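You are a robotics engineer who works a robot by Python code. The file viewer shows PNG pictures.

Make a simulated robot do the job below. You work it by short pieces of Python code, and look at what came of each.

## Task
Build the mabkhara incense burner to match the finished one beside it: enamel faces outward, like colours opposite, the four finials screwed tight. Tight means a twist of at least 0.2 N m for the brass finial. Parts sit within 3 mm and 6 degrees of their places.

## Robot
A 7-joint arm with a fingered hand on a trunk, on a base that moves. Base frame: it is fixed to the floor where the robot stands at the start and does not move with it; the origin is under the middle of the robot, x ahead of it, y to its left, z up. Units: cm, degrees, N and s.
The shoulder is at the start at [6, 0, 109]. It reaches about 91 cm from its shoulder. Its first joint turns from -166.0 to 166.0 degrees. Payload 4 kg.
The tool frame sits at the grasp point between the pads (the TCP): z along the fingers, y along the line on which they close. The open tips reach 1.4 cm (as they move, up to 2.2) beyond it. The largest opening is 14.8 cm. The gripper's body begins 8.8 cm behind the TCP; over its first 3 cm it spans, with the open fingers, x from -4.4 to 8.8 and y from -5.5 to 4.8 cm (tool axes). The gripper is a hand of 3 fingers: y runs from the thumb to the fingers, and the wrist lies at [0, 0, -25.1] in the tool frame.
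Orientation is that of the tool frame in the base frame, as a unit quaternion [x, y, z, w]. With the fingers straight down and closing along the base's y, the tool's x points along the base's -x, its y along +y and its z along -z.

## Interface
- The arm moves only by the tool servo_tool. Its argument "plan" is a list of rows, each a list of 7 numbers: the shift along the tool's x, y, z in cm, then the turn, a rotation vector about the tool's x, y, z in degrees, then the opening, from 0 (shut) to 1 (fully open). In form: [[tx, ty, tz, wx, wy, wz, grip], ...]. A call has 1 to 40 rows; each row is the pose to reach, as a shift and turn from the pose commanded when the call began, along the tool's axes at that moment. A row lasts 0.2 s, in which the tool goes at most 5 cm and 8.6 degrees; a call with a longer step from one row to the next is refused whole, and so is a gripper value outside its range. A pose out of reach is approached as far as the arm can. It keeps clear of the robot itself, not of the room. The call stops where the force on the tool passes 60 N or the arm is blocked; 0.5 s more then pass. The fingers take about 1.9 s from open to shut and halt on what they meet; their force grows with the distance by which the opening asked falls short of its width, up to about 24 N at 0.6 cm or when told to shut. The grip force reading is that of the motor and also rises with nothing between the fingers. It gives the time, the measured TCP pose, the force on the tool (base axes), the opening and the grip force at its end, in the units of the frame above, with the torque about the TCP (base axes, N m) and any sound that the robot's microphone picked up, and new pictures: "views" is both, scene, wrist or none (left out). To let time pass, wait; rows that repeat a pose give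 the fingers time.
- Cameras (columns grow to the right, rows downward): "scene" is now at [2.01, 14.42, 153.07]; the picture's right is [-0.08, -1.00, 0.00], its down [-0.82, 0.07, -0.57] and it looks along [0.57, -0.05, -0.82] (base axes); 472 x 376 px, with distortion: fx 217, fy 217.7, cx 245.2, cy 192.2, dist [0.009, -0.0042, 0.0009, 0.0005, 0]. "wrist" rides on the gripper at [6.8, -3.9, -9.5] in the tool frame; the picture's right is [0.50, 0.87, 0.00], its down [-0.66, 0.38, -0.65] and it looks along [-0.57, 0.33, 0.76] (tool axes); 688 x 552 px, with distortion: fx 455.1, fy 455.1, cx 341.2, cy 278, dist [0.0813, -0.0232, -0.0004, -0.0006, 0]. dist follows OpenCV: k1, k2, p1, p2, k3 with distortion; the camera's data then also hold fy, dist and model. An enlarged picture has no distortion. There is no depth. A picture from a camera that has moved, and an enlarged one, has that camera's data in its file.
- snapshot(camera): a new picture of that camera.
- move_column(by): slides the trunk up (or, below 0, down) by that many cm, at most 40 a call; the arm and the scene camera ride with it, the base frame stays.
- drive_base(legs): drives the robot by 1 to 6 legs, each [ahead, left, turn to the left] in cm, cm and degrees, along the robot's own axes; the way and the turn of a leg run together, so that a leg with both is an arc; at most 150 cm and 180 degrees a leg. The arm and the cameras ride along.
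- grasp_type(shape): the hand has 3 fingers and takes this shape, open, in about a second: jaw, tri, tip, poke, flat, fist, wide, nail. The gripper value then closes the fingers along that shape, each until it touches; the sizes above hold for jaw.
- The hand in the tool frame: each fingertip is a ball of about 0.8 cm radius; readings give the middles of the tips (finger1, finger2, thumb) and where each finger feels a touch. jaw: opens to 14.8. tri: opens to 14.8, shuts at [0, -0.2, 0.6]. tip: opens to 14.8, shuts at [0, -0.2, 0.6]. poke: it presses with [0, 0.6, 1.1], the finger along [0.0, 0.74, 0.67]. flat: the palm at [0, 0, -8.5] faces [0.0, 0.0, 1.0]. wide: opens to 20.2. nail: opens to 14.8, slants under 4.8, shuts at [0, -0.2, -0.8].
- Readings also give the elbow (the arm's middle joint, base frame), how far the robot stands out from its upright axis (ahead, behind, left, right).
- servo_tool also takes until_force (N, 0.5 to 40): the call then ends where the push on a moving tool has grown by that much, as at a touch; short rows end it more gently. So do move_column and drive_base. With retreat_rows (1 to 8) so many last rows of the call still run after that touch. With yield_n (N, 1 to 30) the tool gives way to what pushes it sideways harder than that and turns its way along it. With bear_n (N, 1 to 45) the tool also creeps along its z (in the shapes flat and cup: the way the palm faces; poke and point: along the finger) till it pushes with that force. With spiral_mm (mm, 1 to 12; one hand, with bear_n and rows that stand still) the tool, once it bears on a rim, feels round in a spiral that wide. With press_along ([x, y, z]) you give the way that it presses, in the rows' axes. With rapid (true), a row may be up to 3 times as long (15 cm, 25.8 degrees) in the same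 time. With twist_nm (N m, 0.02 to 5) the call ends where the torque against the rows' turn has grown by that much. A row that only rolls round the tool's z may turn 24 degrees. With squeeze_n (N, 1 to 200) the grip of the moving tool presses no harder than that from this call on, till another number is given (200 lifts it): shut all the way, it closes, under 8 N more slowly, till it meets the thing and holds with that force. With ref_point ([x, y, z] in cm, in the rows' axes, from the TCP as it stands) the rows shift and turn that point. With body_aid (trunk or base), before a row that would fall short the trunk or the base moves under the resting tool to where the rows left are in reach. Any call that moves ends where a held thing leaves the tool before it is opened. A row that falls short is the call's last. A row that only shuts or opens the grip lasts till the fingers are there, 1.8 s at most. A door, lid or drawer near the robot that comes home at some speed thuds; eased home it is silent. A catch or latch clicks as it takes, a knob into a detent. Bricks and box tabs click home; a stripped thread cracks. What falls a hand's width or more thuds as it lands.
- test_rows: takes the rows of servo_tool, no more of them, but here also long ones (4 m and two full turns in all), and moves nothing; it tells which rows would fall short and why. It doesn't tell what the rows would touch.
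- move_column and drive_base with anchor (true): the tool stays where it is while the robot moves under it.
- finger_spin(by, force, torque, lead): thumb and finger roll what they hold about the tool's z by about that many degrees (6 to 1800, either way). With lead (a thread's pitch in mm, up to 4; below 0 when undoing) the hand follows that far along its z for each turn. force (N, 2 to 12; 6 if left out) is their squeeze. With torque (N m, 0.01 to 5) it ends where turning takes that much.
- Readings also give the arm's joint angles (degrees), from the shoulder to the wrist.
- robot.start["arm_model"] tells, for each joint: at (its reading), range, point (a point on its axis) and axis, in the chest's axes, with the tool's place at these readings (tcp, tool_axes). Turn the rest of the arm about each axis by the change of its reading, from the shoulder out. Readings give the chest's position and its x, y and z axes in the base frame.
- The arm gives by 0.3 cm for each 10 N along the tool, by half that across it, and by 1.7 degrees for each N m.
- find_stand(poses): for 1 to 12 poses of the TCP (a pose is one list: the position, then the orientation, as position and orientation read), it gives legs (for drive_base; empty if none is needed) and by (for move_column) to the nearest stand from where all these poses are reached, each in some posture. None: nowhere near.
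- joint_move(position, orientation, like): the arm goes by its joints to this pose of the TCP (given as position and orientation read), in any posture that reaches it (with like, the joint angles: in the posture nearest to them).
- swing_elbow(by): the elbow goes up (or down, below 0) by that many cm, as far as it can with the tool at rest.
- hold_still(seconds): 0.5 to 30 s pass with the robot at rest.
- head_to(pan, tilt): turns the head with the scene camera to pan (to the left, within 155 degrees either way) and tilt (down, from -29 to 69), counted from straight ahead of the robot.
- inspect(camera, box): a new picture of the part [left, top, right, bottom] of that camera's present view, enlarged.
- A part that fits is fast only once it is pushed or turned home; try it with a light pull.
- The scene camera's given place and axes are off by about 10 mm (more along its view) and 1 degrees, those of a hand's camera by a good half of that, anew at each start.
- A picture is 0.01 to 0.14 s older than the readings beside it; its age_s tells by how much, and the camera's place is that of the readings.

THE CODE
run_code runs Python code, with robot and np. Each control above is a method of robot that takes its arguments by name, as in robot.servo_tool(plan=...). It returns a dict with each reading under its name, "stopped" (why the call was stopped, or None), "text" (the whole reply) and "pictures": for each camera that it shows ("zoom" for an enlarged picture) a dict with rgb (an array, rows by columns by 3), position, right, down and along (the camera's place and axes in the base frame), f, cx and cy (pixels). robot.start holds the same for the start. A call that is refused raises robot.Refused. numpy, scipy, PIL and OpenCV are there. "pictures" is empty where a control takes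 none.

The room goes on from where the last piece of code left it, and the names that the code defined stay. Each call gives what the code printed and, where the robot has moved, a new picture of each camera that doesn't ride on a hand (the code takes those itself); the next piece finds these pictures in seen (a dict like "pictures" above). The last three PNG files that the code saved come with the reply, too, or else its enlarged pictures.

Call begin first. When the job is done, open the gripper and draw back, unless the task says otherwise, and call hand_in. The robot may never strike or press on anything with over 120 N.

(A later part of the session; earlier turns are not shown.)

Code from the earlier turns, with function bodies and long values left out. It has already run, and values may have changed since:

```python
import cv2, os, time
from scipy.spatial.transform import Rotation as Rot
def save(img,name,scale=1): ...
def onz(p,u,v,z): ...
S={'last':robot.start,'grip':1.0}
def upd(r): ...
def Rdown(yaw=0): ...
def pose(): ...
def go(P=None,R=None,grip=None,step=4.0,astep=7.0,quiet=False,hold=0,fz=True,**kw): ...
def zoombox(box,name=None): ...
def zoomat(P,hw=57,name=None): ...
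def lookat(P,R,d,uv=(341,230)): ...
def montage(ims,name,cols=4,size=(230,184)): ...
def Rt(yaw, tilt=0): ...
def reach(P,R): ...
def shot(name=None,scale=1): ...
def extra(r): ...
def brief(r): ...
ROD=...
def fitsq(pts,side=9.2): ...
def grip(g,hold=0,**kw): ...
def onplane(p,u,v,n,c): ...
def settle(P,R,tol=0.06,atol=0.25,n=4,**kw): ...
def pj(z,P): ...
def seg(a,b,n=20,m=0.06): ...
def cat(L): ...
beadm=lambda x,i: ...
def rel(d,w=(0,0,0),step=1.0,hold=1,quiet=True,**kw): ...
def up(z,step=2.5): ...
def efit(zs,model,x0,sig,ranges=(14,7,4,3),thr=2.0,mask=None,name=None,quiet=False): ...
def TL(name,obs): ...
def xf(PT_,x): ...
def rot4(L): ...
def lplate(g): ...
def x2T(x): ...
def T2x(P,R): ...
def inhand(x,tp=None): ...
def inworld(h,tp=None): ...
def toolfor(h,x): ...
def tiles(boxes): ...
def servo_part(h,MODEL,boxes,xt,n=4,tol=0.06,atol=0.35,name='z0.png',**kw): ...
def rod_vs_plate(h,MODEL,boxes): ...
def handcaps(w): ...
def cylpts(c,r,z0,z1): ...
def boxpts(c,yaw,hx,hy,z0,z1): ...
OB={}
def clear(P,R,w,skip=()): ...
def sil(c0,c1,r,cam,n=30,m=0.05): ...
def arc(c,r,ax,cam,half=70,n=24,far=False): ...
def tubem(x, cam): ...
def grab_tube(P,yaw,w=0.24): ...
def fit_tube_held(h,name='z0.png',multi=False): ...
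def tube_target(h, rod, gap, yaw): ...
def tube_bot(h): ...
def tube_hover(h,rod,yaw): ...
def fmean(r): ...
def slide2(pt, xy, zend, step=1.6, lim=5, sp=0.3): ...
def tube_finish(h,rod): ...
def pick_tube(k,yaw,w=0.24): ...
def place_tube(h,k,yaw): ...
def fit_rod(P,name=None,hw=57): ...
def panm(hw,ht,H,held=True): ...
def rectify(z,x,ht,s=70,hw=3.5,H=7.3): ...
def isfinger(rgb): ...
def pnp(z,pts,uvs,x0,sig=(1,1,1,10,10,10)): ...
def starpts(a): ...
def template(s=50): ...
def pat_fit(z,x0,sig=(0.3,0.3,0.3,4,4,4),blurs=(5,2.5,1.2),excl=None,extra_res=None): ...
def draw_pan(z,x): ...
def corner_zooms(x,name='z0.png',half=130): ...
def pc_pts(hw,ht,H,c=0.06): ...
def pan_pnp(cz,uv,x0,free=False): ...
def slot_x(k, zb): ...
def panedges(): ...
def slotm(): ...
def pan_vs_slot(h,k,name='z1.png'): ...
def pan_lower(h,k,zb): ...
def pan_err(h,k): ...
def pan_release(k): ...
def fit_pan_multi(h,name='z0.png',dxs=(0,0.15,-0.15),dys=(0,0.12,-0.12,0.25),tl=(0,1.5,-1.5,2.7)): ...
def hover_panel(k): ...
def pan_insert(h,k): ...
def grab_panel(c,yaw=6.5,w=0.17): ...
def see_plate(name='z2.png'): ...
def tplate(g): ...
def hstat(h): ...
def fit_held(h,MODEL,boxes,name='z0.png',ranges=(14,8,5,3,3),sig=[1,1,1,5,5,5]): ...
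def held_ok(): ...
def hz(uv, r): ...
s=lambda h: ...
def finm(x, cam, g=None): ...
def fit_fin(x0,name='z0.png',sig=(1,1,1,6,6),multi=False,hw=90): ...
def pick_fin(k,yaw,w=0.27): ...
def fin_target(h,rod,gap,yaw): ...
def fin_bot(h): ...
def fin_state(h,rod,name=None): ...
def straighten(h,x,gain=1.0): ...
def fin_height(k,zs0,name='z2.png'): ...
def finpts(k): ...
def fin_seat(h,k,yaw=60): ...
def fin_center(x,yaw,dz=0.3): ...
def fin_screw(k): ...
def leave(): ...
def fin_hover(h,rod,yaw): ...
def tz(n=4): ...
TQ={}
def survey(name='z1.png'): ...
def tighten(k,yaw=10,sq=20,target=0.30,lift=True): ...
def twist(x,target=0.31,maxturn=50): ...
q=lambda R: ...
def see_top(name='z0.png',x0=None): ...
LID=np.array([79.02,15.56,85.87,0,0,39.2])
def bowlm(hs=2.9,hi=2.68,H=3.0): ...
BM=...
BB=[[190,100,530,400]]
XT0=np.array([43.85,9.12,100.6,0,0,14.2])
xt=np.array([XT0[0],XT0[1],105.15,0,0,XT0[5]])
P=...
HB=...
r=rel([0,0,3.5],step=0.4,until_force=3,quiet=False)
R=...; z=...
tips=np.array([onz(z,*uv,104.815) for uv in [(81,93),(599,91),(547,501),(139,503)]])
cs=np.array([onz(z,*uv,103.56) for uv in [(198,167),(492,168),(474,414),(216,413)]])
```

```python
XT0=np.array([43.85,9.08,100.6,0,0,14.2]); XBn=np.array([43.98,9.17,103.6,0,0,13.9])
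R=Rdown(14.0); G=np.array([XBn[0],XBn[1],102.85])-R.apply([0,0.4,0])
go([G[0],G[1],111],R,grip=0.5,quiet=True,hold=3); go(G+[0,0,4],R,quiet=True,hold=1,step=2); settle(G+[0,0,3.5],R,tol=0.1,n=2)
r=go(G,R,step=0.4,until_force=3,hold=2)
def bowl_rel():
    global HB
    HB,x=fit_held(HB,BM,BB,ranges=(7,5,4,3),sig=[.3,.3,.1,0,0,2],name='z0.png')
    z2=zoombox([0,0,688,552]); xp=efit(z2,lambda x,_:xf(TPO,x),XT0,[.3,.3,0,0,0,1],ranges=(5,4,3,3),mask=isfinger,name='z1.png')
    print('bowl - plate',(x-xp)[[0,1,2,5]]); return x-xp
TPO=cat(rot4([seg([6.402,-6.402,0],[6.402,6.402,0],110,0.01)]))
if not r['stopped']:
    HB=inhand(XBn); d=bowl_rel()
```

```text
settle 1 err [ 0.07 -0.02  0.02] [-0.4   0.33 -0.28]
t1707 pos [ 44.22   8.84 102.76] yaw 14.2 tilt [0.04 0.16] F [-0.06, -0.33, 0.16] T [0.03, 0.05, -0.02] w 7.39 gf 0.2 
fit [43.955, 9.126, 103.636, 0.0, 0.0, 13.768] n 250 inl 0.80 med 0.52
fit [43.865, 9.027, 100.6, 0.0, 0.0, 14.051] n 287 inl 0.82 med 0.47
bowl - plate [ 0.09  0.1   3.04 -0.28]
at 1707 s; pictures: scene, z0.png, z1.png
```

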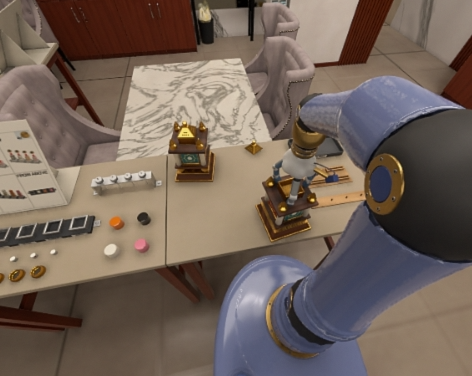

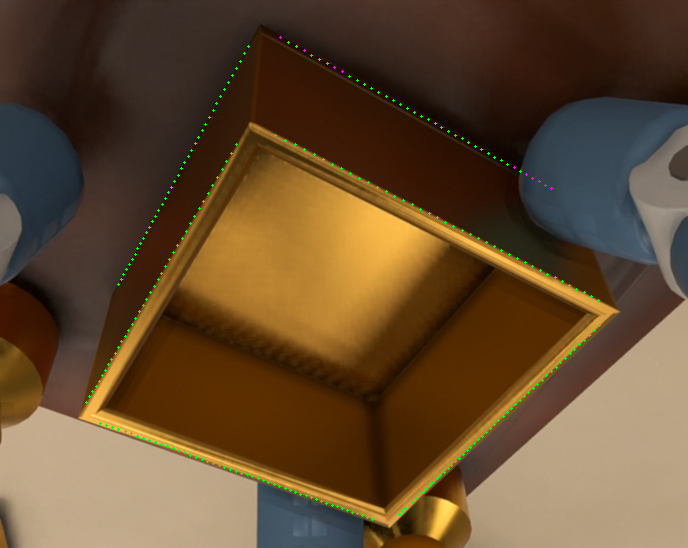

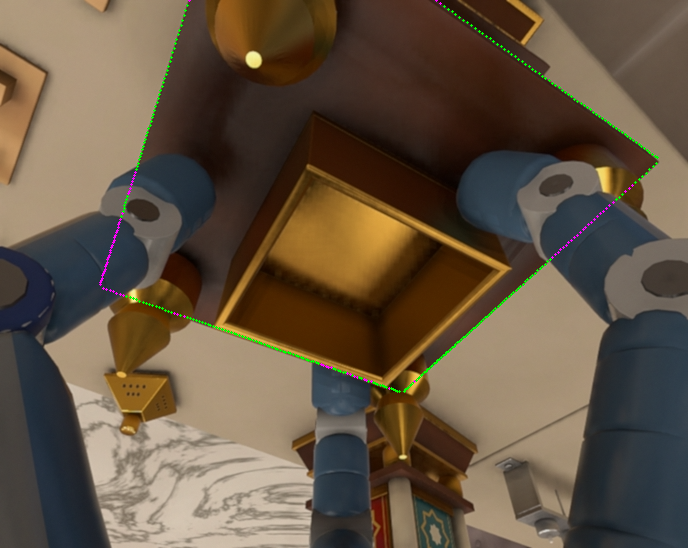

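```python
rel([-0.1,-0.1,0])
grip(0,hold=8,squeeze_n=8); brief(S['last']); HB=inhand(XBn-[0.05,0.05,0,0,0,0]); d=bowl_rel()
for i in range(4):
    if np.hypot(d[0],d[1])<0.06: break
    r=rel([-0.8*d[0],-0.8*d[1],0],hold=2); print(fmean(r)); d=bowl_rel()
x=inworld(HB); grip(0.49,hold=3); HB=inhand(x); d=bowl_rel()
os.remove('z1.png')
```

```text
grip 0 w 5.44 gf 7.7 [[3.52, 1.96, 0.64], [-3.4, 1.95, 0.61], [0.01, -2.93, 0.6]] touch: [[2.9, 1.96, 0.59], [-2.98, 1.87, 0.48], [-0.05, -2.56, 0.67]]
t1710 pos [ 43.97   8.74 102.83] yaw 14.2 tilt [0.13 0.23] F [0.32, -0.24, 0.04] T [0.02, -0.01, -0.03] w 5.44 gf 7.7 touch: [[2.9, 1.96, 0.59], [-2.98, 1.87, 0.48], [-0.05, -2.56, 0.67]]
fit [43.882, 9.143, 103.668, 0.0, 0.0, 14.007] n 231 inl 0.76 med 0.41
fit [43.731, 9.005, 100.6, 0.0, 0.0, 14.125] n 292 inl 0.55 med 0.99
bowl - plate [ 0.15  0.14  3.07 -0.12]
[ 0.43 -0.04  0.22]
fit [43.875, 9.106, 103.596, -0.036, -0.026, 13.779] n 229 inl 0.71 med 0.56
fit [43.772, 9.007, 100.6, 0.0, 0.0, 14.047] n 291 inl 0.81 med 0.22
bowl - plate [ 0.1   0.1   3.   -0.27]
[ 2.09  1.06 -0.03]
fit [43.819, 9.08, 103.638, 0.011, -0.035, 14.33] n 234 inl 0.85 med 0.42
fit [43.755, 8.996, 100.6, 0.0, 0.0, 14.066] n 297 inl 0.86 med 0.38
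bowl - plate [0.06 0.08 3.04 0.26]
[ 3.49  2.28 -0.19]
fit [43.774, 9.112, 103.641, -0.048, -0.196, 14.393] n 224 inl 0.74 med 0.56
fit [43.716, 9.074, 100.6, 0.0, 0.0, 13.947] n 302 inl 0.81 med 0.46
bowl - plate [0.06 0.04 3.04 0.45]
[ 3.25  1.92 -0.1 ]
fit [43.785, 9.11, 103.634, -0.05, -0.203, 14.174] n 225 inl 0.72 med 0.58
fit [43.716, 9.071, 100.6, 0.0, 0.0, 13.943] n 298 inl 0.81 med 0.49
bowl - plate [0.07 0.04 3.03 0.23]
grip 0.49 w 7.29 gf 0.0 [[3.78, 2.13, 0.62], [-3.92, 2.25, 0.55], [0.03, -4.33, 0.61]] 
fit [43.848, 9.007, 103.537, -0.05, -0.203, 14.465] n 250 inl 0.80 med 0.64
fit [43.746, 8.947, 100.6, 0.0, 0.0, 13.837] n 295 inl 0.57 med 0.80
bowl - plate [0.1  0.06 2.94 0.63]
at 1715 s; pictures: scene, z0.png
```

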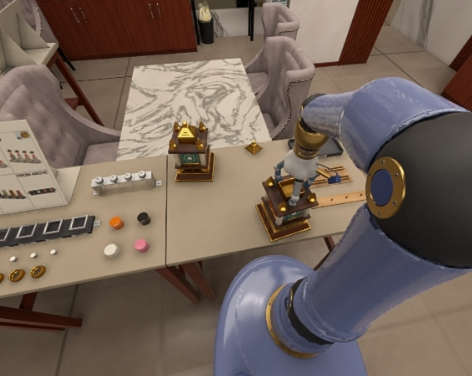

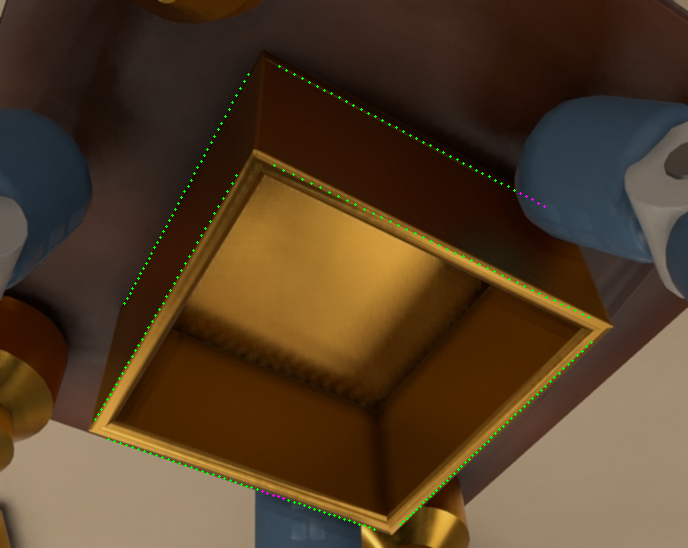

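```python
r=rel([0,0,3.5],step=0.4,until_force=3,quiet=False); up(112)
ZZ=[]
for yw in (-15.8,-105.8,-195.8):
    R=Rt(yw,8); go(lookat([XT0[0],XT0[1],102],R,25,uv=(341,215)),R,grip=0.8,hold=3,quiet=True)
    z=zoomat([XT0[0],XT0[1],102.5],190); ZZ.append(z)
    xp=efit(z,lambda x,_:xf(TPO,x),XT0,[.3,.3,.3,0,0,1],ranges=(8,5,3,3),mask=isfinger,quiet=True)
    xb=efit(z,lambda x,_:xf(bowlm(2.885,2.69),x),[xp[0]+.05,xp[1],xp[2]+3,0,0,14.2],[.5,.5,0,0,0,3],ranges=(5,4,3,3),mask=isfinger,quiet=True)
    print(yw,xp,'bowl-plate',xb-xp,S['inl']); z['im']=S['ims'][0]; z['xp']=xp
montage([z['im'] for z in ZZ],'m.png',3,(460,368))
```

```text
t1717 pos [ 43.85   8.43 106.29] yaw 14.2 tilt [0.2  0.15] F [-0.5, -1.3, -0.1] T [-0.02, -0.02, -0.02] w 7.25 gf 0.1 
-15.8 [ 43.93   9.05 100.64   0.     0.    14.14] bowl-plate [-0.09 -0.01  3.    0.    0.    0.04] 0.84375
-105.8 [ 43.92   9.13 100.56   0.     0.    14.16] bowl-plate [0.11 0.05 3.   0.   0.   0.31] 0.8947368421052632
-195.8 [ 43.8    9.12 100.63   0.     0.    14.18] bowl-plate [-0.07 -0.    3.    0.    0.    0.13] 0.95
at 1727 s; pictures: scene, m.png
```

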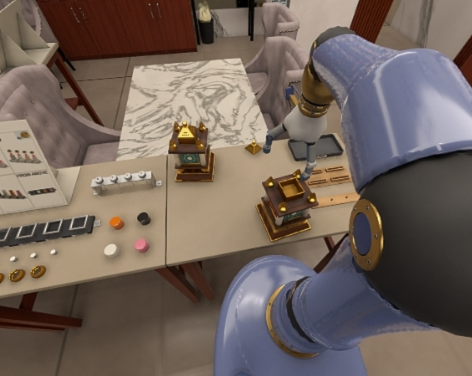

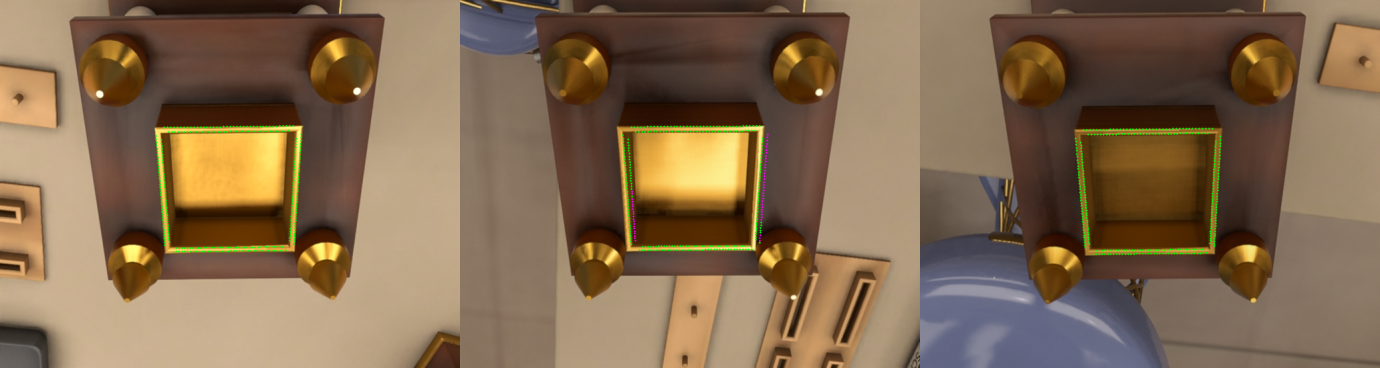

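```python
XB=np.array([43.80,9.09,103.6,0,0,14.25])
go([48,10,113],Rdown(-100),quiet=True); go([55,12,112],Rdown(9.2),quiet=True)
RL_=Rot.from_euler('y',-7,degrees=True)*Rdown(9.2)
go([68,15,103],RL_,quiet=True,grip=0.45); r=go([76.5,14.8,94.5],RL_,hold=3,step=2); print(r['joint angles'],r['elbow'])
def lidm(g):
    hs,ht,zt,zr=g
    return cat(rot4([seg([hs,-hs,0],[hs,hs,0],40),seg([ht,-ht,zt],[ht,ht,zt],12),seg([hs,hs,0],[ht,ht,zt],20,0.1)]))
z=zoomat(LID[:3]+[0,0,1.2],110); ZL=z
im=z['rgb'].copy()
for u,v in pj(z,xf(lidm([2.9,0.88,2.43,0.25]),LID)[0]): cv2.circle(im,(int(u),int(v)),1,(0,255,255),-1)
save(im,'z0.png',1.3)
```

```text
t1737 pos [76.54 14.93 94.5 ] yaw 9.2 tilt [ 7.   -0.01] F [0.59, -0.13, 0.04] T [-0.03, -0.01, -0.02] w 6.45 gf 0.0 
[10.0, 57.0, 29.3, 53.2, -26.9, 68.1, -84.7] [41.85, 8.71, 124.86]
at 1737 s; pictures: scene, z0.png
```

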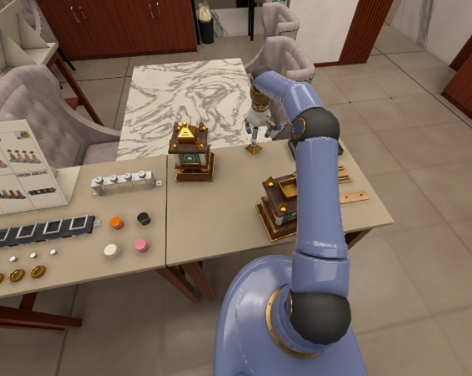

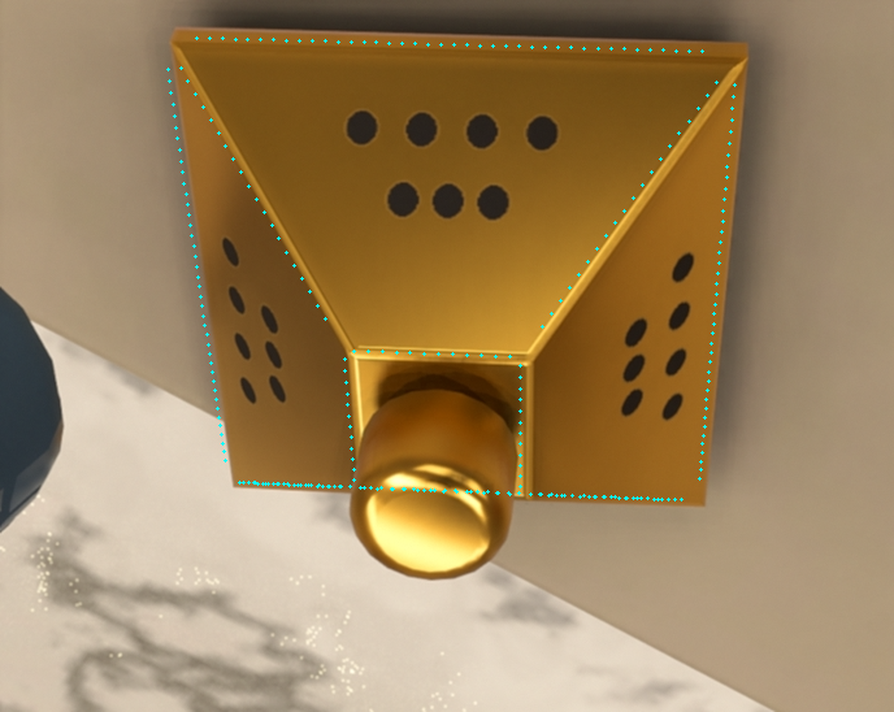

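```python
sc_=lambda L:(np.array(L,float)+0.5)/1.3-0.5
LPts=[[-2.9,-2.9,0],[-2.9,2.9,0],[2.9,2.9,0],[2.9,-2.9,0],[-.89,-.89,2.42],[-.89,.89,2.42]]
x=pnp(ZL,LPts,sc_([(174,42),(747,57),(705,505),(234,487),(354,354),(531,359)]),LID,sig=(1,1,0.03,0.1,0.1,5)); LID=x.copy()
P,Rl=x2T(x); nrm=np.array([-2.42,0,2.01]); nrm/=np.linalg.norm(nrm); nw=Rl.apply(nrm); c=nw@(P+Rl.apply([-2.9,0,0]))
dots=np.array([Rl.inv().apply(onplane(ZL,*uv,nw,c)-P) for uv in sc_([(362,128),(422,129),(482,131),(542,133),(403,200),(448,201),(493,202)])]); print(dots)
d1=dots[:4].mean(0); d2=dots[4:].mean(0); up_=np.array([2.01,0,2.42])/np.hypot(2.01,2.42)
def dot(c,r=0.165):
    a=np.linspace(0,2*np.pi,14,endpoint=False)[:,None]; e1=np.array([0,1.,0])
    return c+r*(np.cos(a)*e1+np.sin(a)*up_),-np.sin(a)*e1+np.cos(a)*up_
s1=(dots[3,1]-dots[0,1])/3; s2=(dots[6,1]-dots[4,1])/2
face=[dot(np.array([d1[0],(i-1.5)*s1,d1[2]])) for i in range(4)]+[dot(np.array([d2[0],(i-1)*s2,d2[2]])) for i in range(3)]
f4=rot4(face); LM=cat(f4[:7]+f4[7:14]+f4[21:28]+[seg([-2.9,-2.9,-.25],[-2.9,2.9,-.25],40),seg([-2.9,2.9,0],[2.9,2.9,0],40),seg([-2.9,-2.9,0],[2.9,-2.9,0],40),seg([2.9,-2.9,0],[2.9,2.9,0],30)])
x=efit(ZL,lambda x,_:xf(LM,x),LID,[.3,.3,.3,3,3,3],ranges=(5,4,3),mask=isfinger,name='z0.png')
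```

```text
pnp [79.   15.66 85.87 -0.01 -0.08 39.1 ] rms 0.62
[[-2.36 -0.93  0.64]
 [-2.37 -0.32  0.64]
 [-2.37  0.28  0.64]
 [-2.37  0.89  0.64]
 [-1.9  -0.47  1.2 ]
 [-1.9  -0.02  1.2 ]
 [-1.91  0.43  1.2 ]]
fit [78.838, 15.542, 86.179, -0.292, 0.312, 39.013] n 440 inl 0.65 med 0.76
at 1737 s; pictures: z0.png
```

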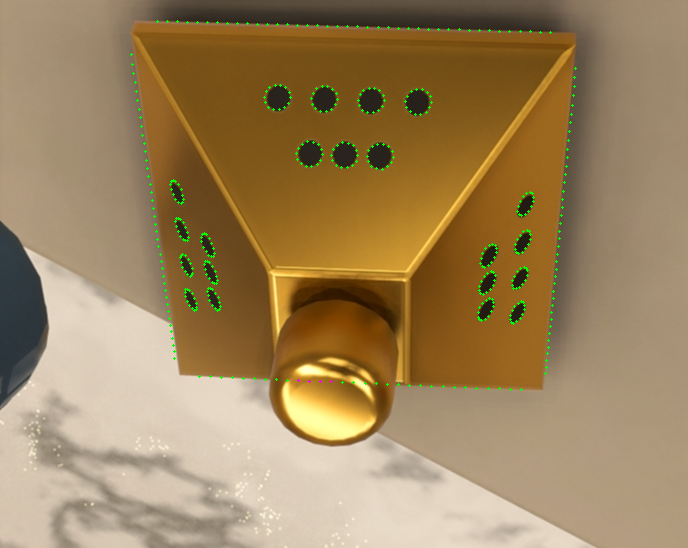

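```python
def lidmodel(g):
    face=[dot(np.array([g[0],(i-1.5)*g[2],g[1]]),g[6]) for i in range(4)]+[dot(np.array([g[3],(i-1)*g[5],g[4]]),g[6]) for i in range(3)]
    f4=rot4(face); return cat(f4[:7]+f4[7:14]+f4[21:28]+[seg([-2.9,-2.9,g[7]],[-2.9,2.9,g[7]],40),seg([-2.9,2.9,0],[2.9,2.9,0],40),seg([-2.9,-2.9,0],[2.9,-2.9,0],40),seg([2.9,-2.9,0],[2.9,2.9,0],30)])
x=efit(ZL,lambda x,_:xf(lidmodel(x[6:]),x),list(LID)+[d1[0],d1[2],s1,d2[0],d2[2],s2,0.165,-0.25],[.1,.1,0,0,0,1]+[.2]*8,ranges=(6,4,3),mask=isfinger)
LM=lidmodel(x[6:]); LID=x[:6].copy()
x=efit(ZL,lambda x,_:xf(LM,x),LID,[.3,.3,.3,3,3,3],ranges=(5,4,3),mask=isfinger)
K=np.array([LID[0],LID[1],89.1]); G=K-RL_.apply([0,0.12,0.58]); print(G,reach(G,RL_))
grip(0.22,hold=2)
go(G+[-0.3,0,3],RL_,quiet=True,hold=2,step=1); settle(G+[0,0,2.5],RL_,tol=0.1,n=3)
r=go(G,RL_,step=0.4,until_force=3,hold=2); print(r['joint angles'],r['elbow'])
if not r['stopped']:
    settle(G,RL_,tol=0.1,n=2); _=shot('w0.png')
```

```text
fit [79.037, 15.667, 85.871, -0.009, -0.082, 39.079, -2.41, 0.656, 0.605, -1.947, 1.212, 0.452, 0.157, -0.397] n 439 inl 0.91 med 0.29
fit [79.027, 15.663, 85.887, 0.095, 0.017, 39.135] n 439 inl 0.93 med 0.30
[78.99 15.55 89.68] every row is in reach
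grip 0.22 w 3.1 gf 0.1 [[2.09, 1.21, 0.56], [-2.03, 1.19, 0.6], [0.0, -2.44, 0.55]] 
settle 2 err [-0.06  0.06  0.05] [-0.05 -0.37 -0.05]
t1743 pos [78.96 15.51 89.65] yaw 9.2 tilt [ 6.87 -0.05] F [0.22, 0.02, 0.17] T [-0.03, 0.06, 0.0] w 3.07 gf 0.1 
[6.4, 66.5, 27.8, 42.3, -27.8, 68.8, -86.3] [44.28, 10.17, 119.47]
settle 0 err [-0.02 -0.04 -0.03] [-0.05  0.11  0.06]
at 1743 s; pictures: scene, w0.png
```

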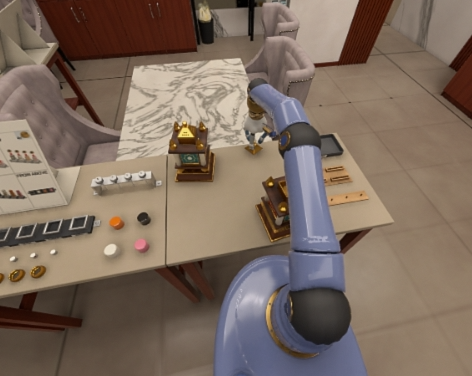

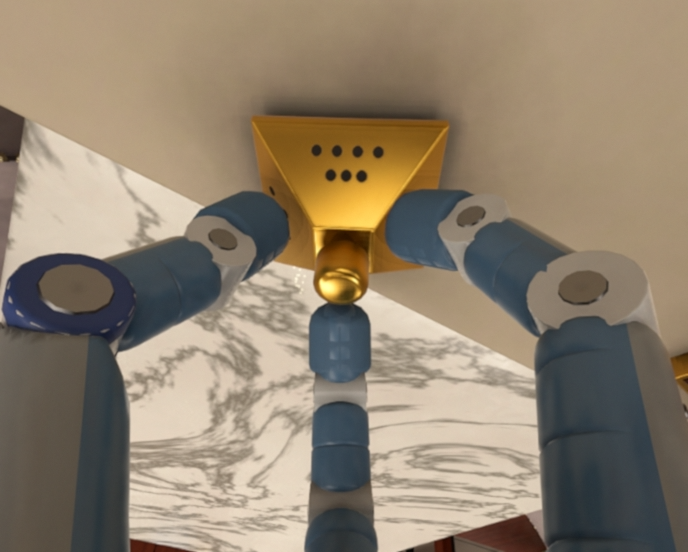

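```python
LBX=[[220,80,470,280]]
def fit_lid(h,name='z0.png',multi=False):
    z=zoombox(LBX[0]); best=None; p,r=pose(); x0=inworld(h); P,R=x2T(x0); piv=P+R.apply([0,0,3.2])
    st=[(0,0,0,0,0)]
    if multi: st+=[(dx,dy,a,b,c) for dx,dy in [(0,0),(.15,0),(-.15,0),(0,.15),(0,-.15)] for a,b,c in [(0,0,0),(3,0,0),(-3,0,0),(0,3,0),(0,-3,0),(0,0,3),(0,0,-3)]]
    for dx,dy,a,b,c in st:
        dR=Rot.from_rotvec(np.radians([a,b,c])); s=T2x(piv+dR.apply(P-piv)+[dx,dy,0],dR*R)
        x=efit(z,lambda x,_:xf(LM,x),s,[.3,.3,.3,4,4,4],ranges=(10,6,4,3),mask=isfinger,quiet=True)
        n=np.all(S['ims'][0]==[0,255,0],axis=-1).sum()/5*S['inl']
        if best is None or n>best[0]: best=(n,x,S['ims'][0],S['inl'])
        if S['inl']>0.9 and n>170: break
    S['score']=best[0]; print('lid',best[1],'score',int(best[0]),'inl %.2f'%best[3])
    if name: save(best[2],name)
    return inhand(best[1]),best[1]
grip(0,hold=8,squeeze_n=12); brief(S['last'])
HD,x=fit_lid(inhand(LID),multi=True)
for d,st in (([-0.3,0,0.8],0.25),([-3,0,0.3],0.6),([-3,0,0],1.2)):
    r=rel(d,step=st,hold=3)
    if r['grip_width']<0.8 or r['stopped']: brief(r); break
    HD,x=fit_lid(HD,multi=True); print(hstat(HD),r['grip_width'],r['grip_force'],extra(r),fmean(r))
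```

```text
grip 0 w 1.22 gf 12.2 [[1.37, 0.88, 0.51], [-1.11, 0.75, 0.52], [0.02, -1.28, 0.61]] touch: [[1.35, 0.38, 1.28], [-0.59, 0.41, 0.48], [0.1, -0.85, 0.74]]
t1746 pos [78.95 15.52 89.72] yaw 9.1 tilt [6.61 0.17] F [-0.36, 0.7, 2.11] T [0.04, 0.13, -0.04] w 1.22 gf 12.2 touch: [[1.35, 0.38, 1.28], [-0.59, 0.41, 0.48], [0.1, -0.85, 0.74]]
lid [79.09 15.61 86.06  1.35 -2.34 46.64] score 181 inl 0.75
lid [78.96 15.68 86.53  2.67 -3.12 50.82] score 59 inl 0.50
[-0.16  0.19 -3.89  3.19  3.26 41.39] 1.18 12.0 touch: [[1.04, 0.5, 0.59], [-0.47, 0.22, 0.53], [0.14, -0.62, 0.78]] [ 0.08  0.16 -0.49]
lid [75.95 15.5  86.74  0.56 -1.88 52.01] score 56 inl 0.52
[-0.32  0.09 -4.01  1.32  4.8  42.73] 1.18 12.1 touch: [[1.17, 0.58, 0.6], [-0.43, 0.44, 0.47], [0.12, -0.41, 0.57]] [-0.35 -0.33 -0.77]
lid [73.01 15.72 86.5   1.58 -2.94 51.69] score 61 inl 0.62
[-0.24  0.21 -4.16  2.17  3.65 42.33] 1.11 11.9 touch: [[1.12, 0.73, 0.6], [-0.55, 0.5, 0.63], [0.13, -0.24, 0.54]] [-0.43 -0.06 -0.81]
at 1752 s; pictures: scene, z0.png
```

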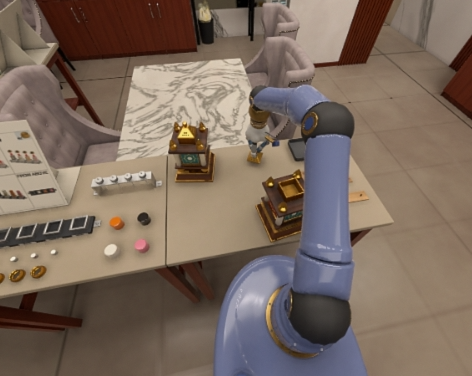

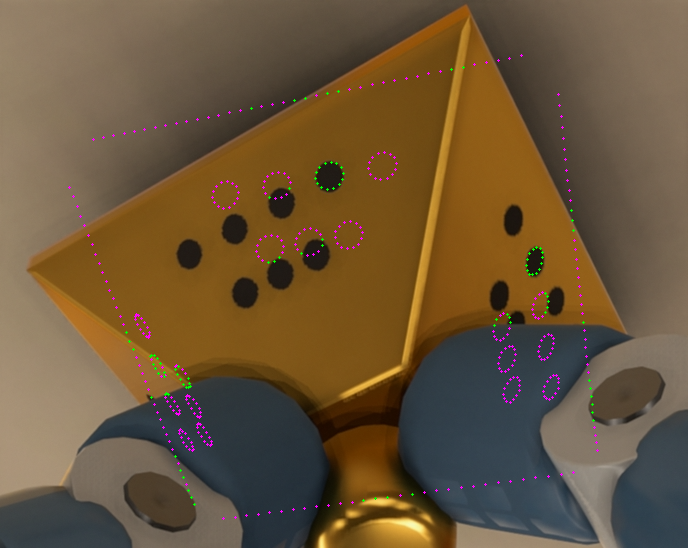

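```python
r=rel([0,0,-1.6],step=0.12,until_force=2.5,hold=1,quiet=False); print(r['fingertips'])
grip(0.25,hold=2); brief(S['last'])
rel([0,0,3],step=0.6)
go([71,15.5,95],Rdown(20),grip=0.45,hold=3,step=1.5,astep=3)
ZL=zoomat([73,16,87],120,'z0.png')
```

```text
t1754 pos [72.79 15.63 89.91] yaw 9.2 tilt [6.78 0.06] F [-0.7, 1.0, 0.6] T [-0.04, 0.03, 0.0] w 1.19 gf 11.5 touch: [[1.01, 0.83, 0.63], [-0.45, 0.51, 0.45], [0.1, -0.18, 0.52]] | stopped in row 9: the force on the tool changed by as much as was asked; the commanded pose now lies on the row's line, as far along as the tool got
[[1.56, 0.99, 0.51], [-0.96, 0.63, 0.46], [-0.02, -0.86, 0.51]]
grip 0.25 w 3.67 gf 0.1 [[2.31, 1.3, 0.64], [-2.27, 1.3, 0.62], [0.03, -2.65, 0.58]] 
t1756 pos [72.7  15.56 89.86] yaw 9.3 tilt [6.81 0.02] F [0.22, -0.13, 0.07] T [0.0, 0.01, 0.01] w 3.67 gf 0.1 
t1759 pos [70.99 15.61 95.03] yaw 20.0 tilt [0.36 0.15] F [-0.09, 0.19, 0.16] T [-0.01, 0.02, 0.04] w 6.57 gf 0.1
at 1759 s; pictures: scene, z0.png
```

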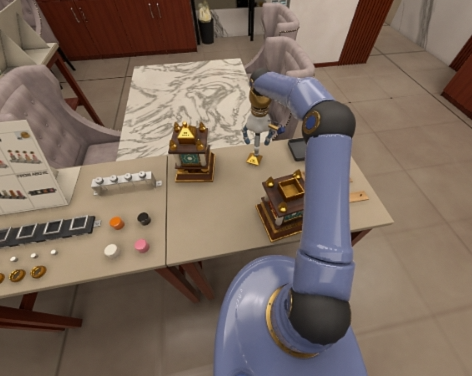

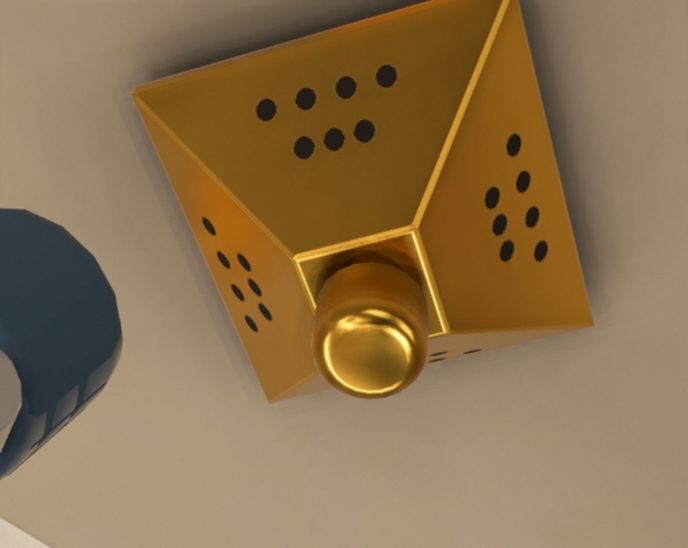

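```python
x=pnp(ZL,[[-2.9,-2.9,0],[2.9,2.9,0],[2.9,-2.9,0],[-.89,-.89,2.42],[-.89,.89,2.42]],[(133,94),(594,325),(270,403),(294,257),(414,228)],[73,16,85.87,0,0,68],sig=(2,2,0.03,0.1,0.1,30))
LID=efit(ZL,lambda x,_:xf(LM,x),x,[.3,.3,0,0,0,3],ranges=(6,4,3),mask=isfinger)
R=Rdown(LID[5]-30); G=np.array([LID[0],LID[1],89.87])-R.apply([0,-0.05,0]); print(reach(G,R))
grip(0.22,hold=2)
go(G+[0,0,3],R,quiet=True,hold=2,step=1); settle(G+[0,0,2.5],R,tol=0.1,n=3)
r=go(G,R,step=0.4,until_force=3,hold=2)
if not r['stopped']:
    settle(G,R,tol=0.08,n=3)
    HD,x=fit_lid(inhand(LID),multi=True); print(hstat(HD))
    grip(0,hold=10,squeeze_n=8); brief(S['last'])
    HD,x=fit_lid(HD,multi=True); print(hstat(HD))
    for d,st in (([0,0,0.8],0.25),([-3,0,0.3],0.8),([1,0,0],1.2)):
        r=rel(d,step=st,hold=3)
        if r['grip_width']<0.8 or r['stopped']: brief(r); break
        HD,x=fit_lid(HD,multi=True); print(hstat(HD),r['grip_width'],r['grip_force'],extra(r),fmean(r))
```

```text
pnp [72.41 16.08 85.88  0.06 -0.01 65.48] rms 0.69
fit [72.431, 16.086, 85.878, 0.061, -0.009, 65.471] n 434 inl 0.89 med 0.32
every row is in reach
grip 0.22 w 3.31 gf 0.0 [[2.13, 1.21, 0.63], [-1.97, 1.17, 0.68], [0.06, -2.31, 0.57]] 
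settle 1 err [-0.04  0.03  0.05] [-0.08 -0.03  0.06]
t1764 pos [72.46 16.04 89.76] yaw 35.5 tilt [ 0.05 -0.11] F [0.18, 0.48, 0.51] T [-0.01, -0.01, 0.02] w 3.32 gf 0.0 
settle 2 err [-0.01  0.08 -0.04] [ 0.45 -0.15  0.03]
lid [72.49 15.99 85.9  -0.28 -0.   65.42] score 207 inl 0.89
[-0.08 -0.25 -3.93 -0.51  0.54 29.91]
grip 0 w 1.11 gf 5.7 [[1.15, 0.72, 0.64], [-1.13, 0.54, 0.5], [0.03, -1.51, 0.62]] touch: [[0.6, 0.42, 0.78], [-0.57, 0.28, 0.61], [-0.01, -0.94, 0.62]]
t1769 pos [72.42 16.22 89.87] yaw 35.4 tilt [0.11 0.45] F [0.08, 0.15, -0.03] T [-0.01, 0.0, 0.03] w 1.11 gf 5.7 touch: [[0.6, 0.42, 0.78], [-0.57, 0.28, 0.61], [-0.01, -0.94, 0.62]]
lid [72.53 16.12 85.95  0.58 -0.48 63.66] score 230 inl 0.89
[ 0.01 -0.17 -3.92 -0.11 -0.37 28.22]
lid [72.5  16.07 86.89  0.9  -0.08 64.85] score 243 inl 0.93
[-0.01 -0.15 -3.92  0.48 -0.25 29.39] 1.17 5.6 touch: [[0.57, 0.33, 0.58], [-0.61, 0.17, 0.6], [0.02, -0.86, 0.52]] [ 0.02  0.21 -0.83]
lid [69.45 16.23 87.19  1.6  -0.25 64.03] score 237 inl 0.93
[ 0.07 -0.16 -3.93  0.6  -1.03 28.52] 1.1 8.2 touch: [[0.59, 0.3, 0.59], [-0.61, 0.16, 0.64], [-0.04, -0.85, 0.58]] [ 0.05  0.08 -0.59]
lid [70.49 16.21 87.05  1.5  -0.13 64.01] score 238 inl 0.93
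[ 0.07 -0.16 -3.92  0.62 -1.04 28.5 ] 1.1 8.1 touch: [[0.57, 0.29, 0.61], [-0.56, 0.17, 0.6], [-0.01, -0.94, 0.51]] [ 0.07 -0.06 -0.33]
at 1773 s; pictures: scene, z0.png
```

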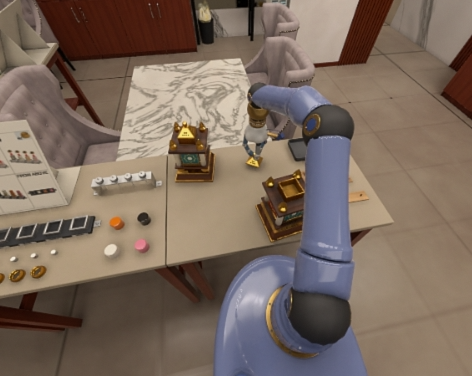

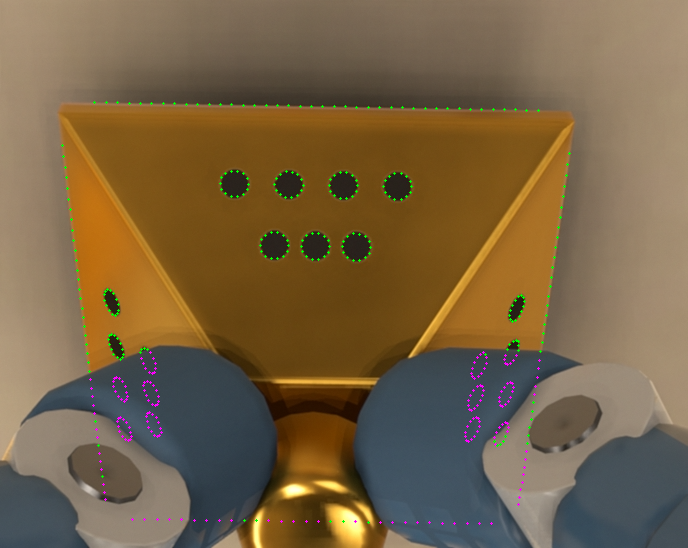

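```python
p,r0=pose(); r=go([65,15,100],r0,step=1.2,quiet=True); r=go([60,14,111.3],r0,step=1.2,quiet=True)
HD,x=fit_lid(HD,multi=True,name=None); print(hstat(HD),r['grip_width'])
xt=np.array([XB[0]+0.03,XB[1],107.3,0,0,XB[5]])
P,R=toolfor(HD,xt); r=go(P,R,step=1.3,astep=4,hold=3)
HD,x=fit_lid(HD,multi=True); print(hstat(HD),x-xt)
z2=zoombox([60,0,620,300]); xp=efit(z2,lambda x,_:xf(TPO,x),XT0,[.3,.3,0,0,0,1],ranges=(6,4,3,3),mask=isfinger,name='z1.png')
```

```text
lid [ 59.99  14.18 107.4    1.42  -0.88  63.9 ] score 235 inl 0.91
[ 0.09 -0.17 -3.92  0.25 -1.42 28.42] 1.14
t1781 pos [ 44.03   9.29 111.18] yaw -14.2 tilt [-1.68  0.14] F [-0.09, 0.15, -0.82] T [0.02, -0.03, 0.01] w 1.12 gf 8.4 touch: [[0.58, 0.34, 0.6], [-0.74, 0.17, 0.6], [0.05, -0.88, 0.57]]
lid [ 43.89   9.08 107.27  -0.44   1.33  13.76] score 214 inl 0.86
[ 0.03 -0.22 -3.91 -0.48 -0.48 27.96] [ 0.06 -0.01 -0.03 -0.44  1.33 -0.49]
fit [43.814, 9.11, 100.6, 0.0, 0.0, 14.251] n 210 inl 0.95 med 0.53
at 1781 s; pictures: scene, z0.png, z1.png
```

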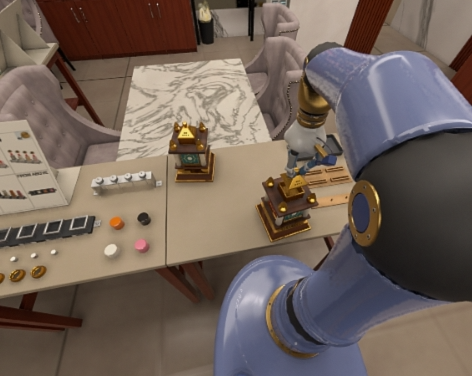

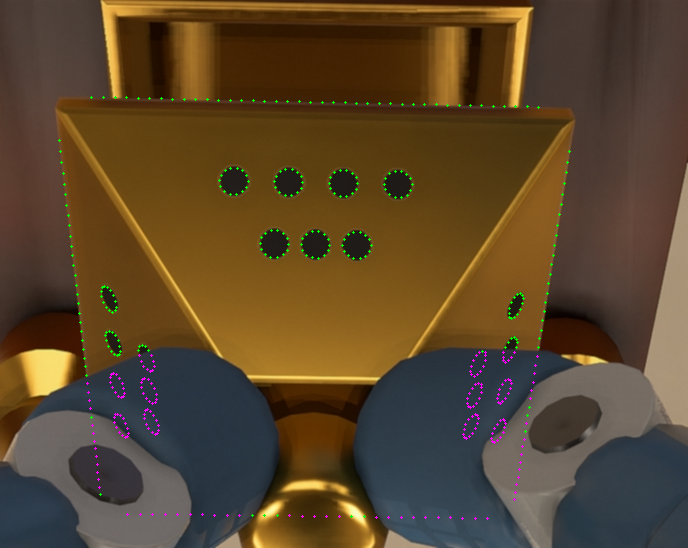

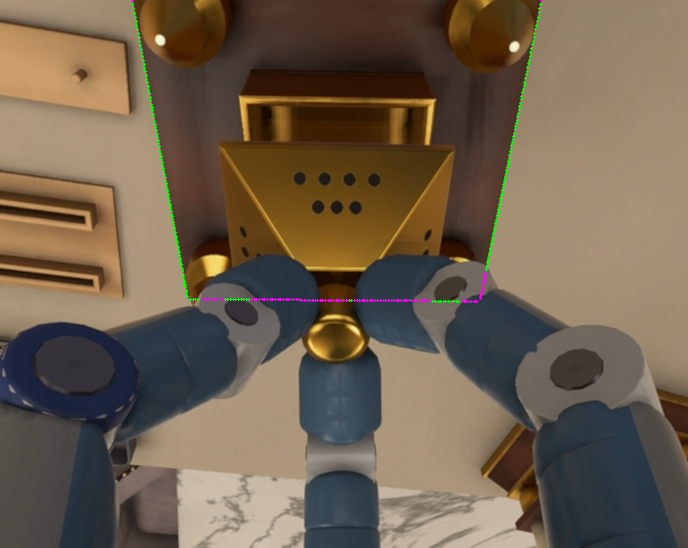

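```python
xt=np.array([43.80,9.10,104.9,0,0,14.25])
for i in range(5):
    P,R=toolfor(HD,xt); p,r0=pose()
    if i>0: P=p+0.7*(P-p)
    r=go(P,R,quiet=True,hold=2,step=0.45,until_force=2)
    if r['stopped']: brief(r); break
    HD,x=fit_lid(HD,multi=True,name=None); e=x-xt; print('  err',e)
    if np.hypot(*e[:2])<0.08 and np.abs(e[3:]).max()<0.8: break
if not r['stopped']:
    r=rel([0,0,-1.3],step=0.07,until_force=2,hold=3,quiet=False)
    HD,x=fit_lid(HD,multi=True); print(x-xt)
```

```text
lid [ 43.73   9.02 104.98  -0.05  -0.09  14.35] score 217 inl 0.87
  err [-0.07 -0.08  0.08 -0.05 -0.09  0.1 ]
lid [ 43.67   9.19 104.87  -0.05  -0.11  14.27] score 216 inl 0.87
  err [-0.13  0.09 -0.03 -0.05 -0.11  0.02]
lid [ 43.84   9.04 104.93  -0.08   0.41  14.26] score 221 inl 0.89
  err [ 0.04 -0.06  0.03 -0.08  0.41  0.01]
t1788 pos [ 43.89   9.26 107.9 ] yaw -13.7 tilt [-0.7   0.56] F [-0.4, -0.3, 0.1] T [0.02, 0.01, -0.04] w 0.97 gf 8.0 touch: [[0.62, 0.37, 0.56], [-0.72, 0.22, 0.56], [-0.04, -0.96, 0.53]] | stopped in row 17: the force on the tool changed by as much as was asked; the commanded pose now lies on the row's line, as far along as the tool got
lid [ 43.87   9.09 103.94  -0.3   -0.07  13.89] score 219 inl 0.82
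[ 0.07 -0.01 -0.96 -0.3  -0.07 -0.36]
at 1788 s; pictures: scene, z0.png
```

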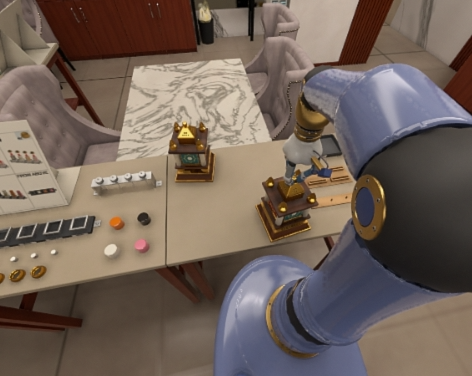

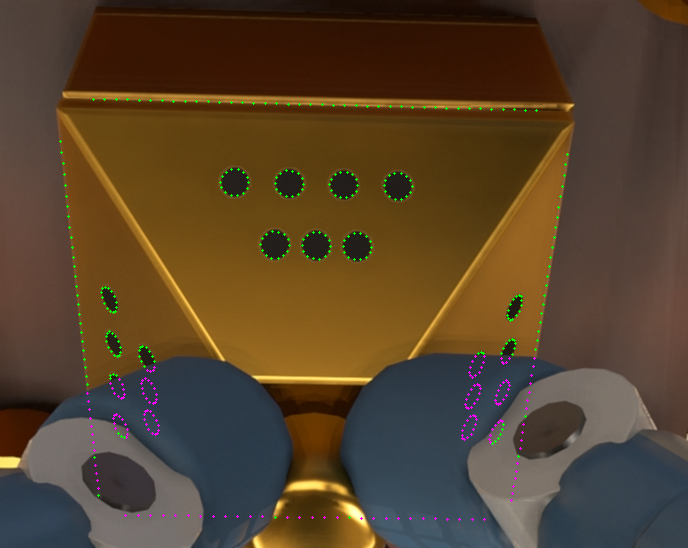

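```python
grip(0.25,hold=3); r=rel([0,0,3.5],step=0.5,until_force=3,quiet=False); up(115); grip(0.85,hold=2)
def overlay(z,xp):
    im=z['rgb'].copy(); P,R=x2T([xp[0],xp[1],0,0,0,xp[5]]); dz=xp[2]-100.6
    def pl(pts,cl=True,col=(0,255,255)): cv2.polylines(im,[np.round(pj(z,R.apply(np.array(pts,float))+P+[0,0,dz])*16).astype(np.int32)],cl,col,1,cv2.LINE_AA,4)
    for k in range(4):
        Rk=Rot.from_euler('z',90*k,degrees=True); n=(R*Rk).apply([-1,0,0])
        if n@(z['position']-P)>6:
            pl(Rk.apply([[-4.86,q[0],q[1]+95.9] for q in starpts(2.32)]))
            pl(Rk.apply([[-6.21,-6.21,92.4],[-6.21,6.21,92.4],[-6.21,6.21,91.6],[-6.21,-6.21,91.6]]))
            pl(Rk.apply([[-2.9,-2.9,103.97],[-2.9,2.9,103.97],[-.89,.89,106.39],[-.89,-.89,106.39]]))
    return im
INS=[]
def inspect_side(yw,tilt=-10,d=37):
    R=Rt(yw,tilt); P=lookat([XT0[0],XT0[1],98],R,d,uv=(341,225)); t=reach(P,R); print(yw,P,t)
    if not t.startswith('every'): return
    go(P,R,hold=3,quiet=True); z=zoomat([XT0[0],XT0[1],98],150)
    xp=efit(z,lambda x,_:xf(TPO,x),XT0,[.3,.3,.3,0,0,1],ranges=(8,5,3,3),mask=isfinger); z['xp']=xp; INS.append(z)
    save(overlay(z,xp),'i%d.png'%len(INS),1.25)
for yw in (29.2,-60.8): 
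    R=Rt(yw,-10); print(lookat([XT0[0],XT0[1],98],R,37,uv=(341,225)))
go([44,4,116],Rdown(29.2),quiet=True); inspect_side(29.2,-8)
go([40,9,116],Rdown(-20),quiet=True); inspect_side(-60.8,-8)
```

```text
grip 0.25 w 3.7 gf 0.1 [[2.13, 1.28, 0.62], [-2.32, 1.32, 0.5], [0.0, -2.64, 0.6]] 
t1792 pos [ 43.95   9.25 111.44] yaw -13.8 tilt [-0.64  0.57] F [-0.7, 0.4, -0.1] T [0.01, 0.0, 0.0] w 3.8 gf 0.0 
grip 0.85 w 12.6 gf 0.0 [[6.13, 3.48, 0.55], [-6.1, 3.6, 0.54], [-0.02, -7.08, 0.63]] 
[ 35.91  -4.35 116.32]
[ 30.42  17.02 116.32]
29.2 [ 36.24  -3.79 116.85] every row is in reach
fit [43.877, 9.124, 100.555, 0.0, 0.0, 14.132] n 423 inl 0.89 med 0.19
-60.8 [ 30.98  16.69 116.85] every row is in reach
fit [43.809, 9.138, 100.485, 0.0, 0.0, 14.23] n 427 inl 0.85 med 0.09
at 1803 s; pictures: scene, i1.png, i2.png
```

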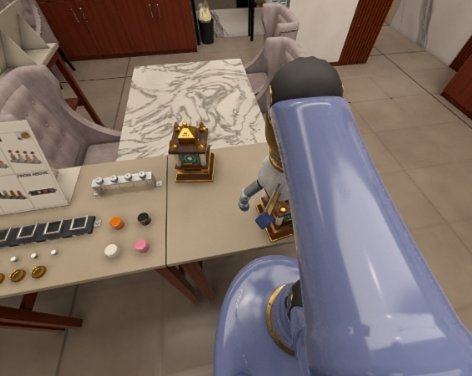

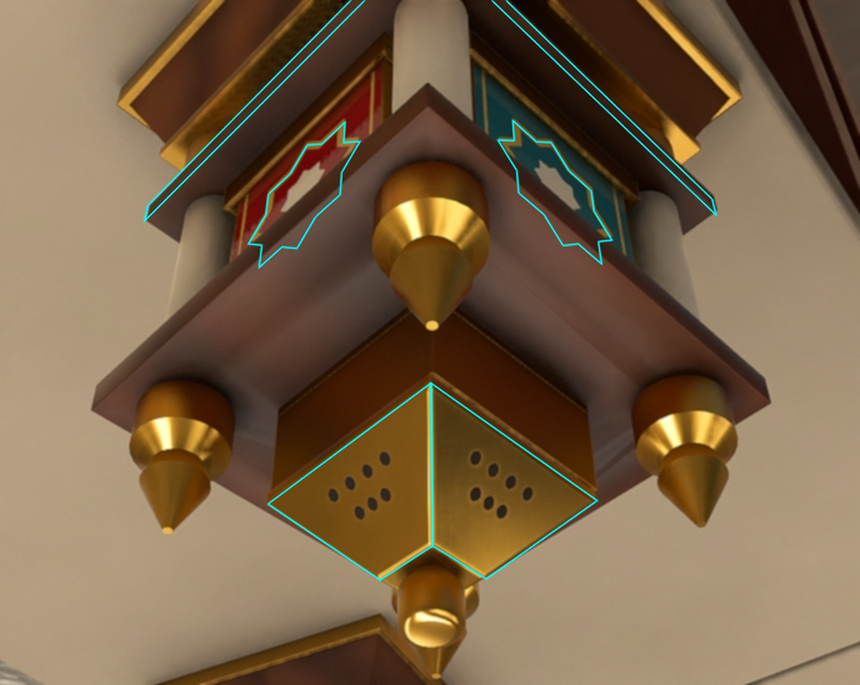

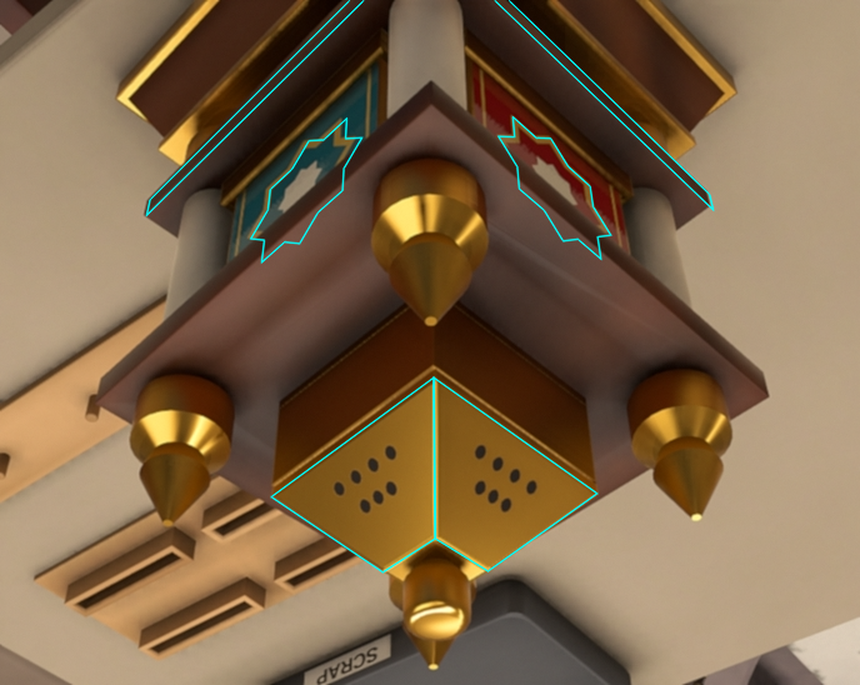

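```python
go([44,14,118],Rdown(-100),quiet=True); go([55,12,117],Rdown(-195.8),quiet=True)
R=Rt(-195.8,-8); P=lookat([XT0[0]+3,XT0[1]+0.8,96],R,30,uv=(341,225)); print(P,reach(P,R),clear(P,R,12.6))
if reach(P,R).startswith('every'):
    go(P,R,hold=3,step=2); z=zoomat([XT0[0]+2,XT0[1]+0.5,97],190)
    xp=efit(z,lambda x,_:xf(TPO,x),XT0,[.3,.3,.3,0,0,1],ranges=(8,5,3,3),mask=isfinger)
    save(overlay(z,xp),'i3.png',1.25)
```

```text
[ 56.78  12.45 109.66] every row is in reach (5.84, 'finBL')
t1809 pos [ 56.67  12.68 109.91] yaw 164.5 tilt [-7.73 -1.82] F [0.02, -0.01, -0.04] T [-0.02, -0.03, 0.02] w 12.6 gf 0.0 
fit [43.9, 9.194, 100.649, 0.0, 0.0, 14.204] n 305 inl 0.82 med 0.16
at 1809 s; pictures: scene, i3.png
```

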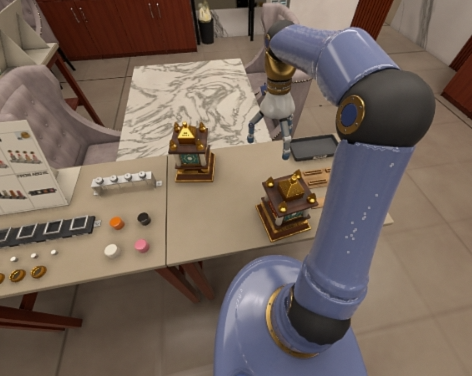

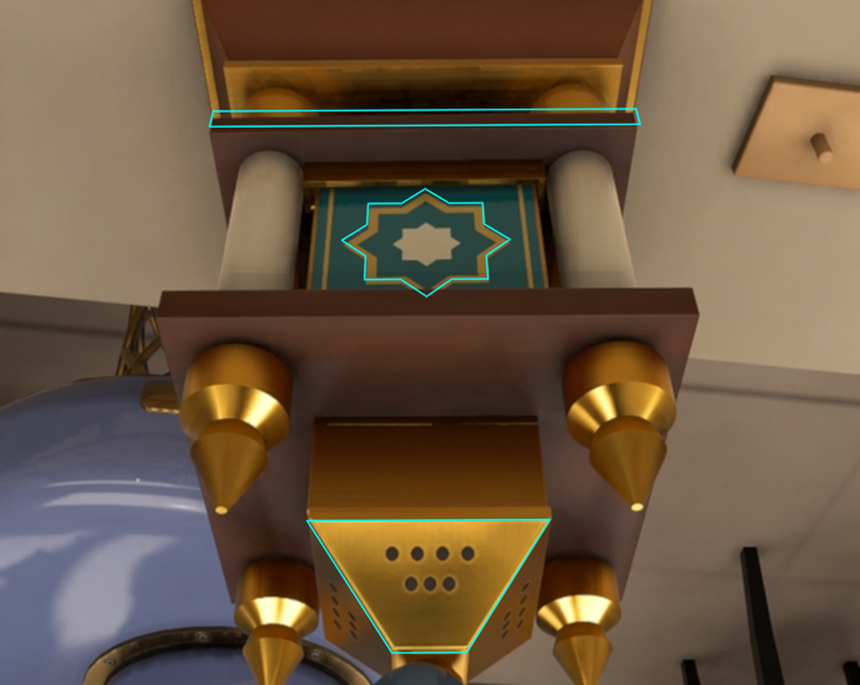

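```python
up(119); go([54,5,121],Rdown(-100),quiet=True); go([44,-18,122],Rdown(-20),grip=1.0,hold=3)
upd(robot.hold_still(seconds=3))
z=robot.inspect(camera='scene',box=[160,110,340,254])['pictures']['zoom']; save(z['rgb'],'final.png',2)
print(TQ, S['last']['grip_width'])
```

```text
t1817 pos [ 43.94 -17.97 121.86] yaw -20.1 tilt [-0.07  0.03] F [0.54, -0.2, -0.08] T [0.02, 0.0, -0.01] w 14.79 gf 0.1 
{'FR': 0.2816666666666667, 'BL': 0.2975, 'FL': 0.2875, 'BR': 0.31375000000000003} 14.79
at 1820 s; pictures: scene, final.png
```

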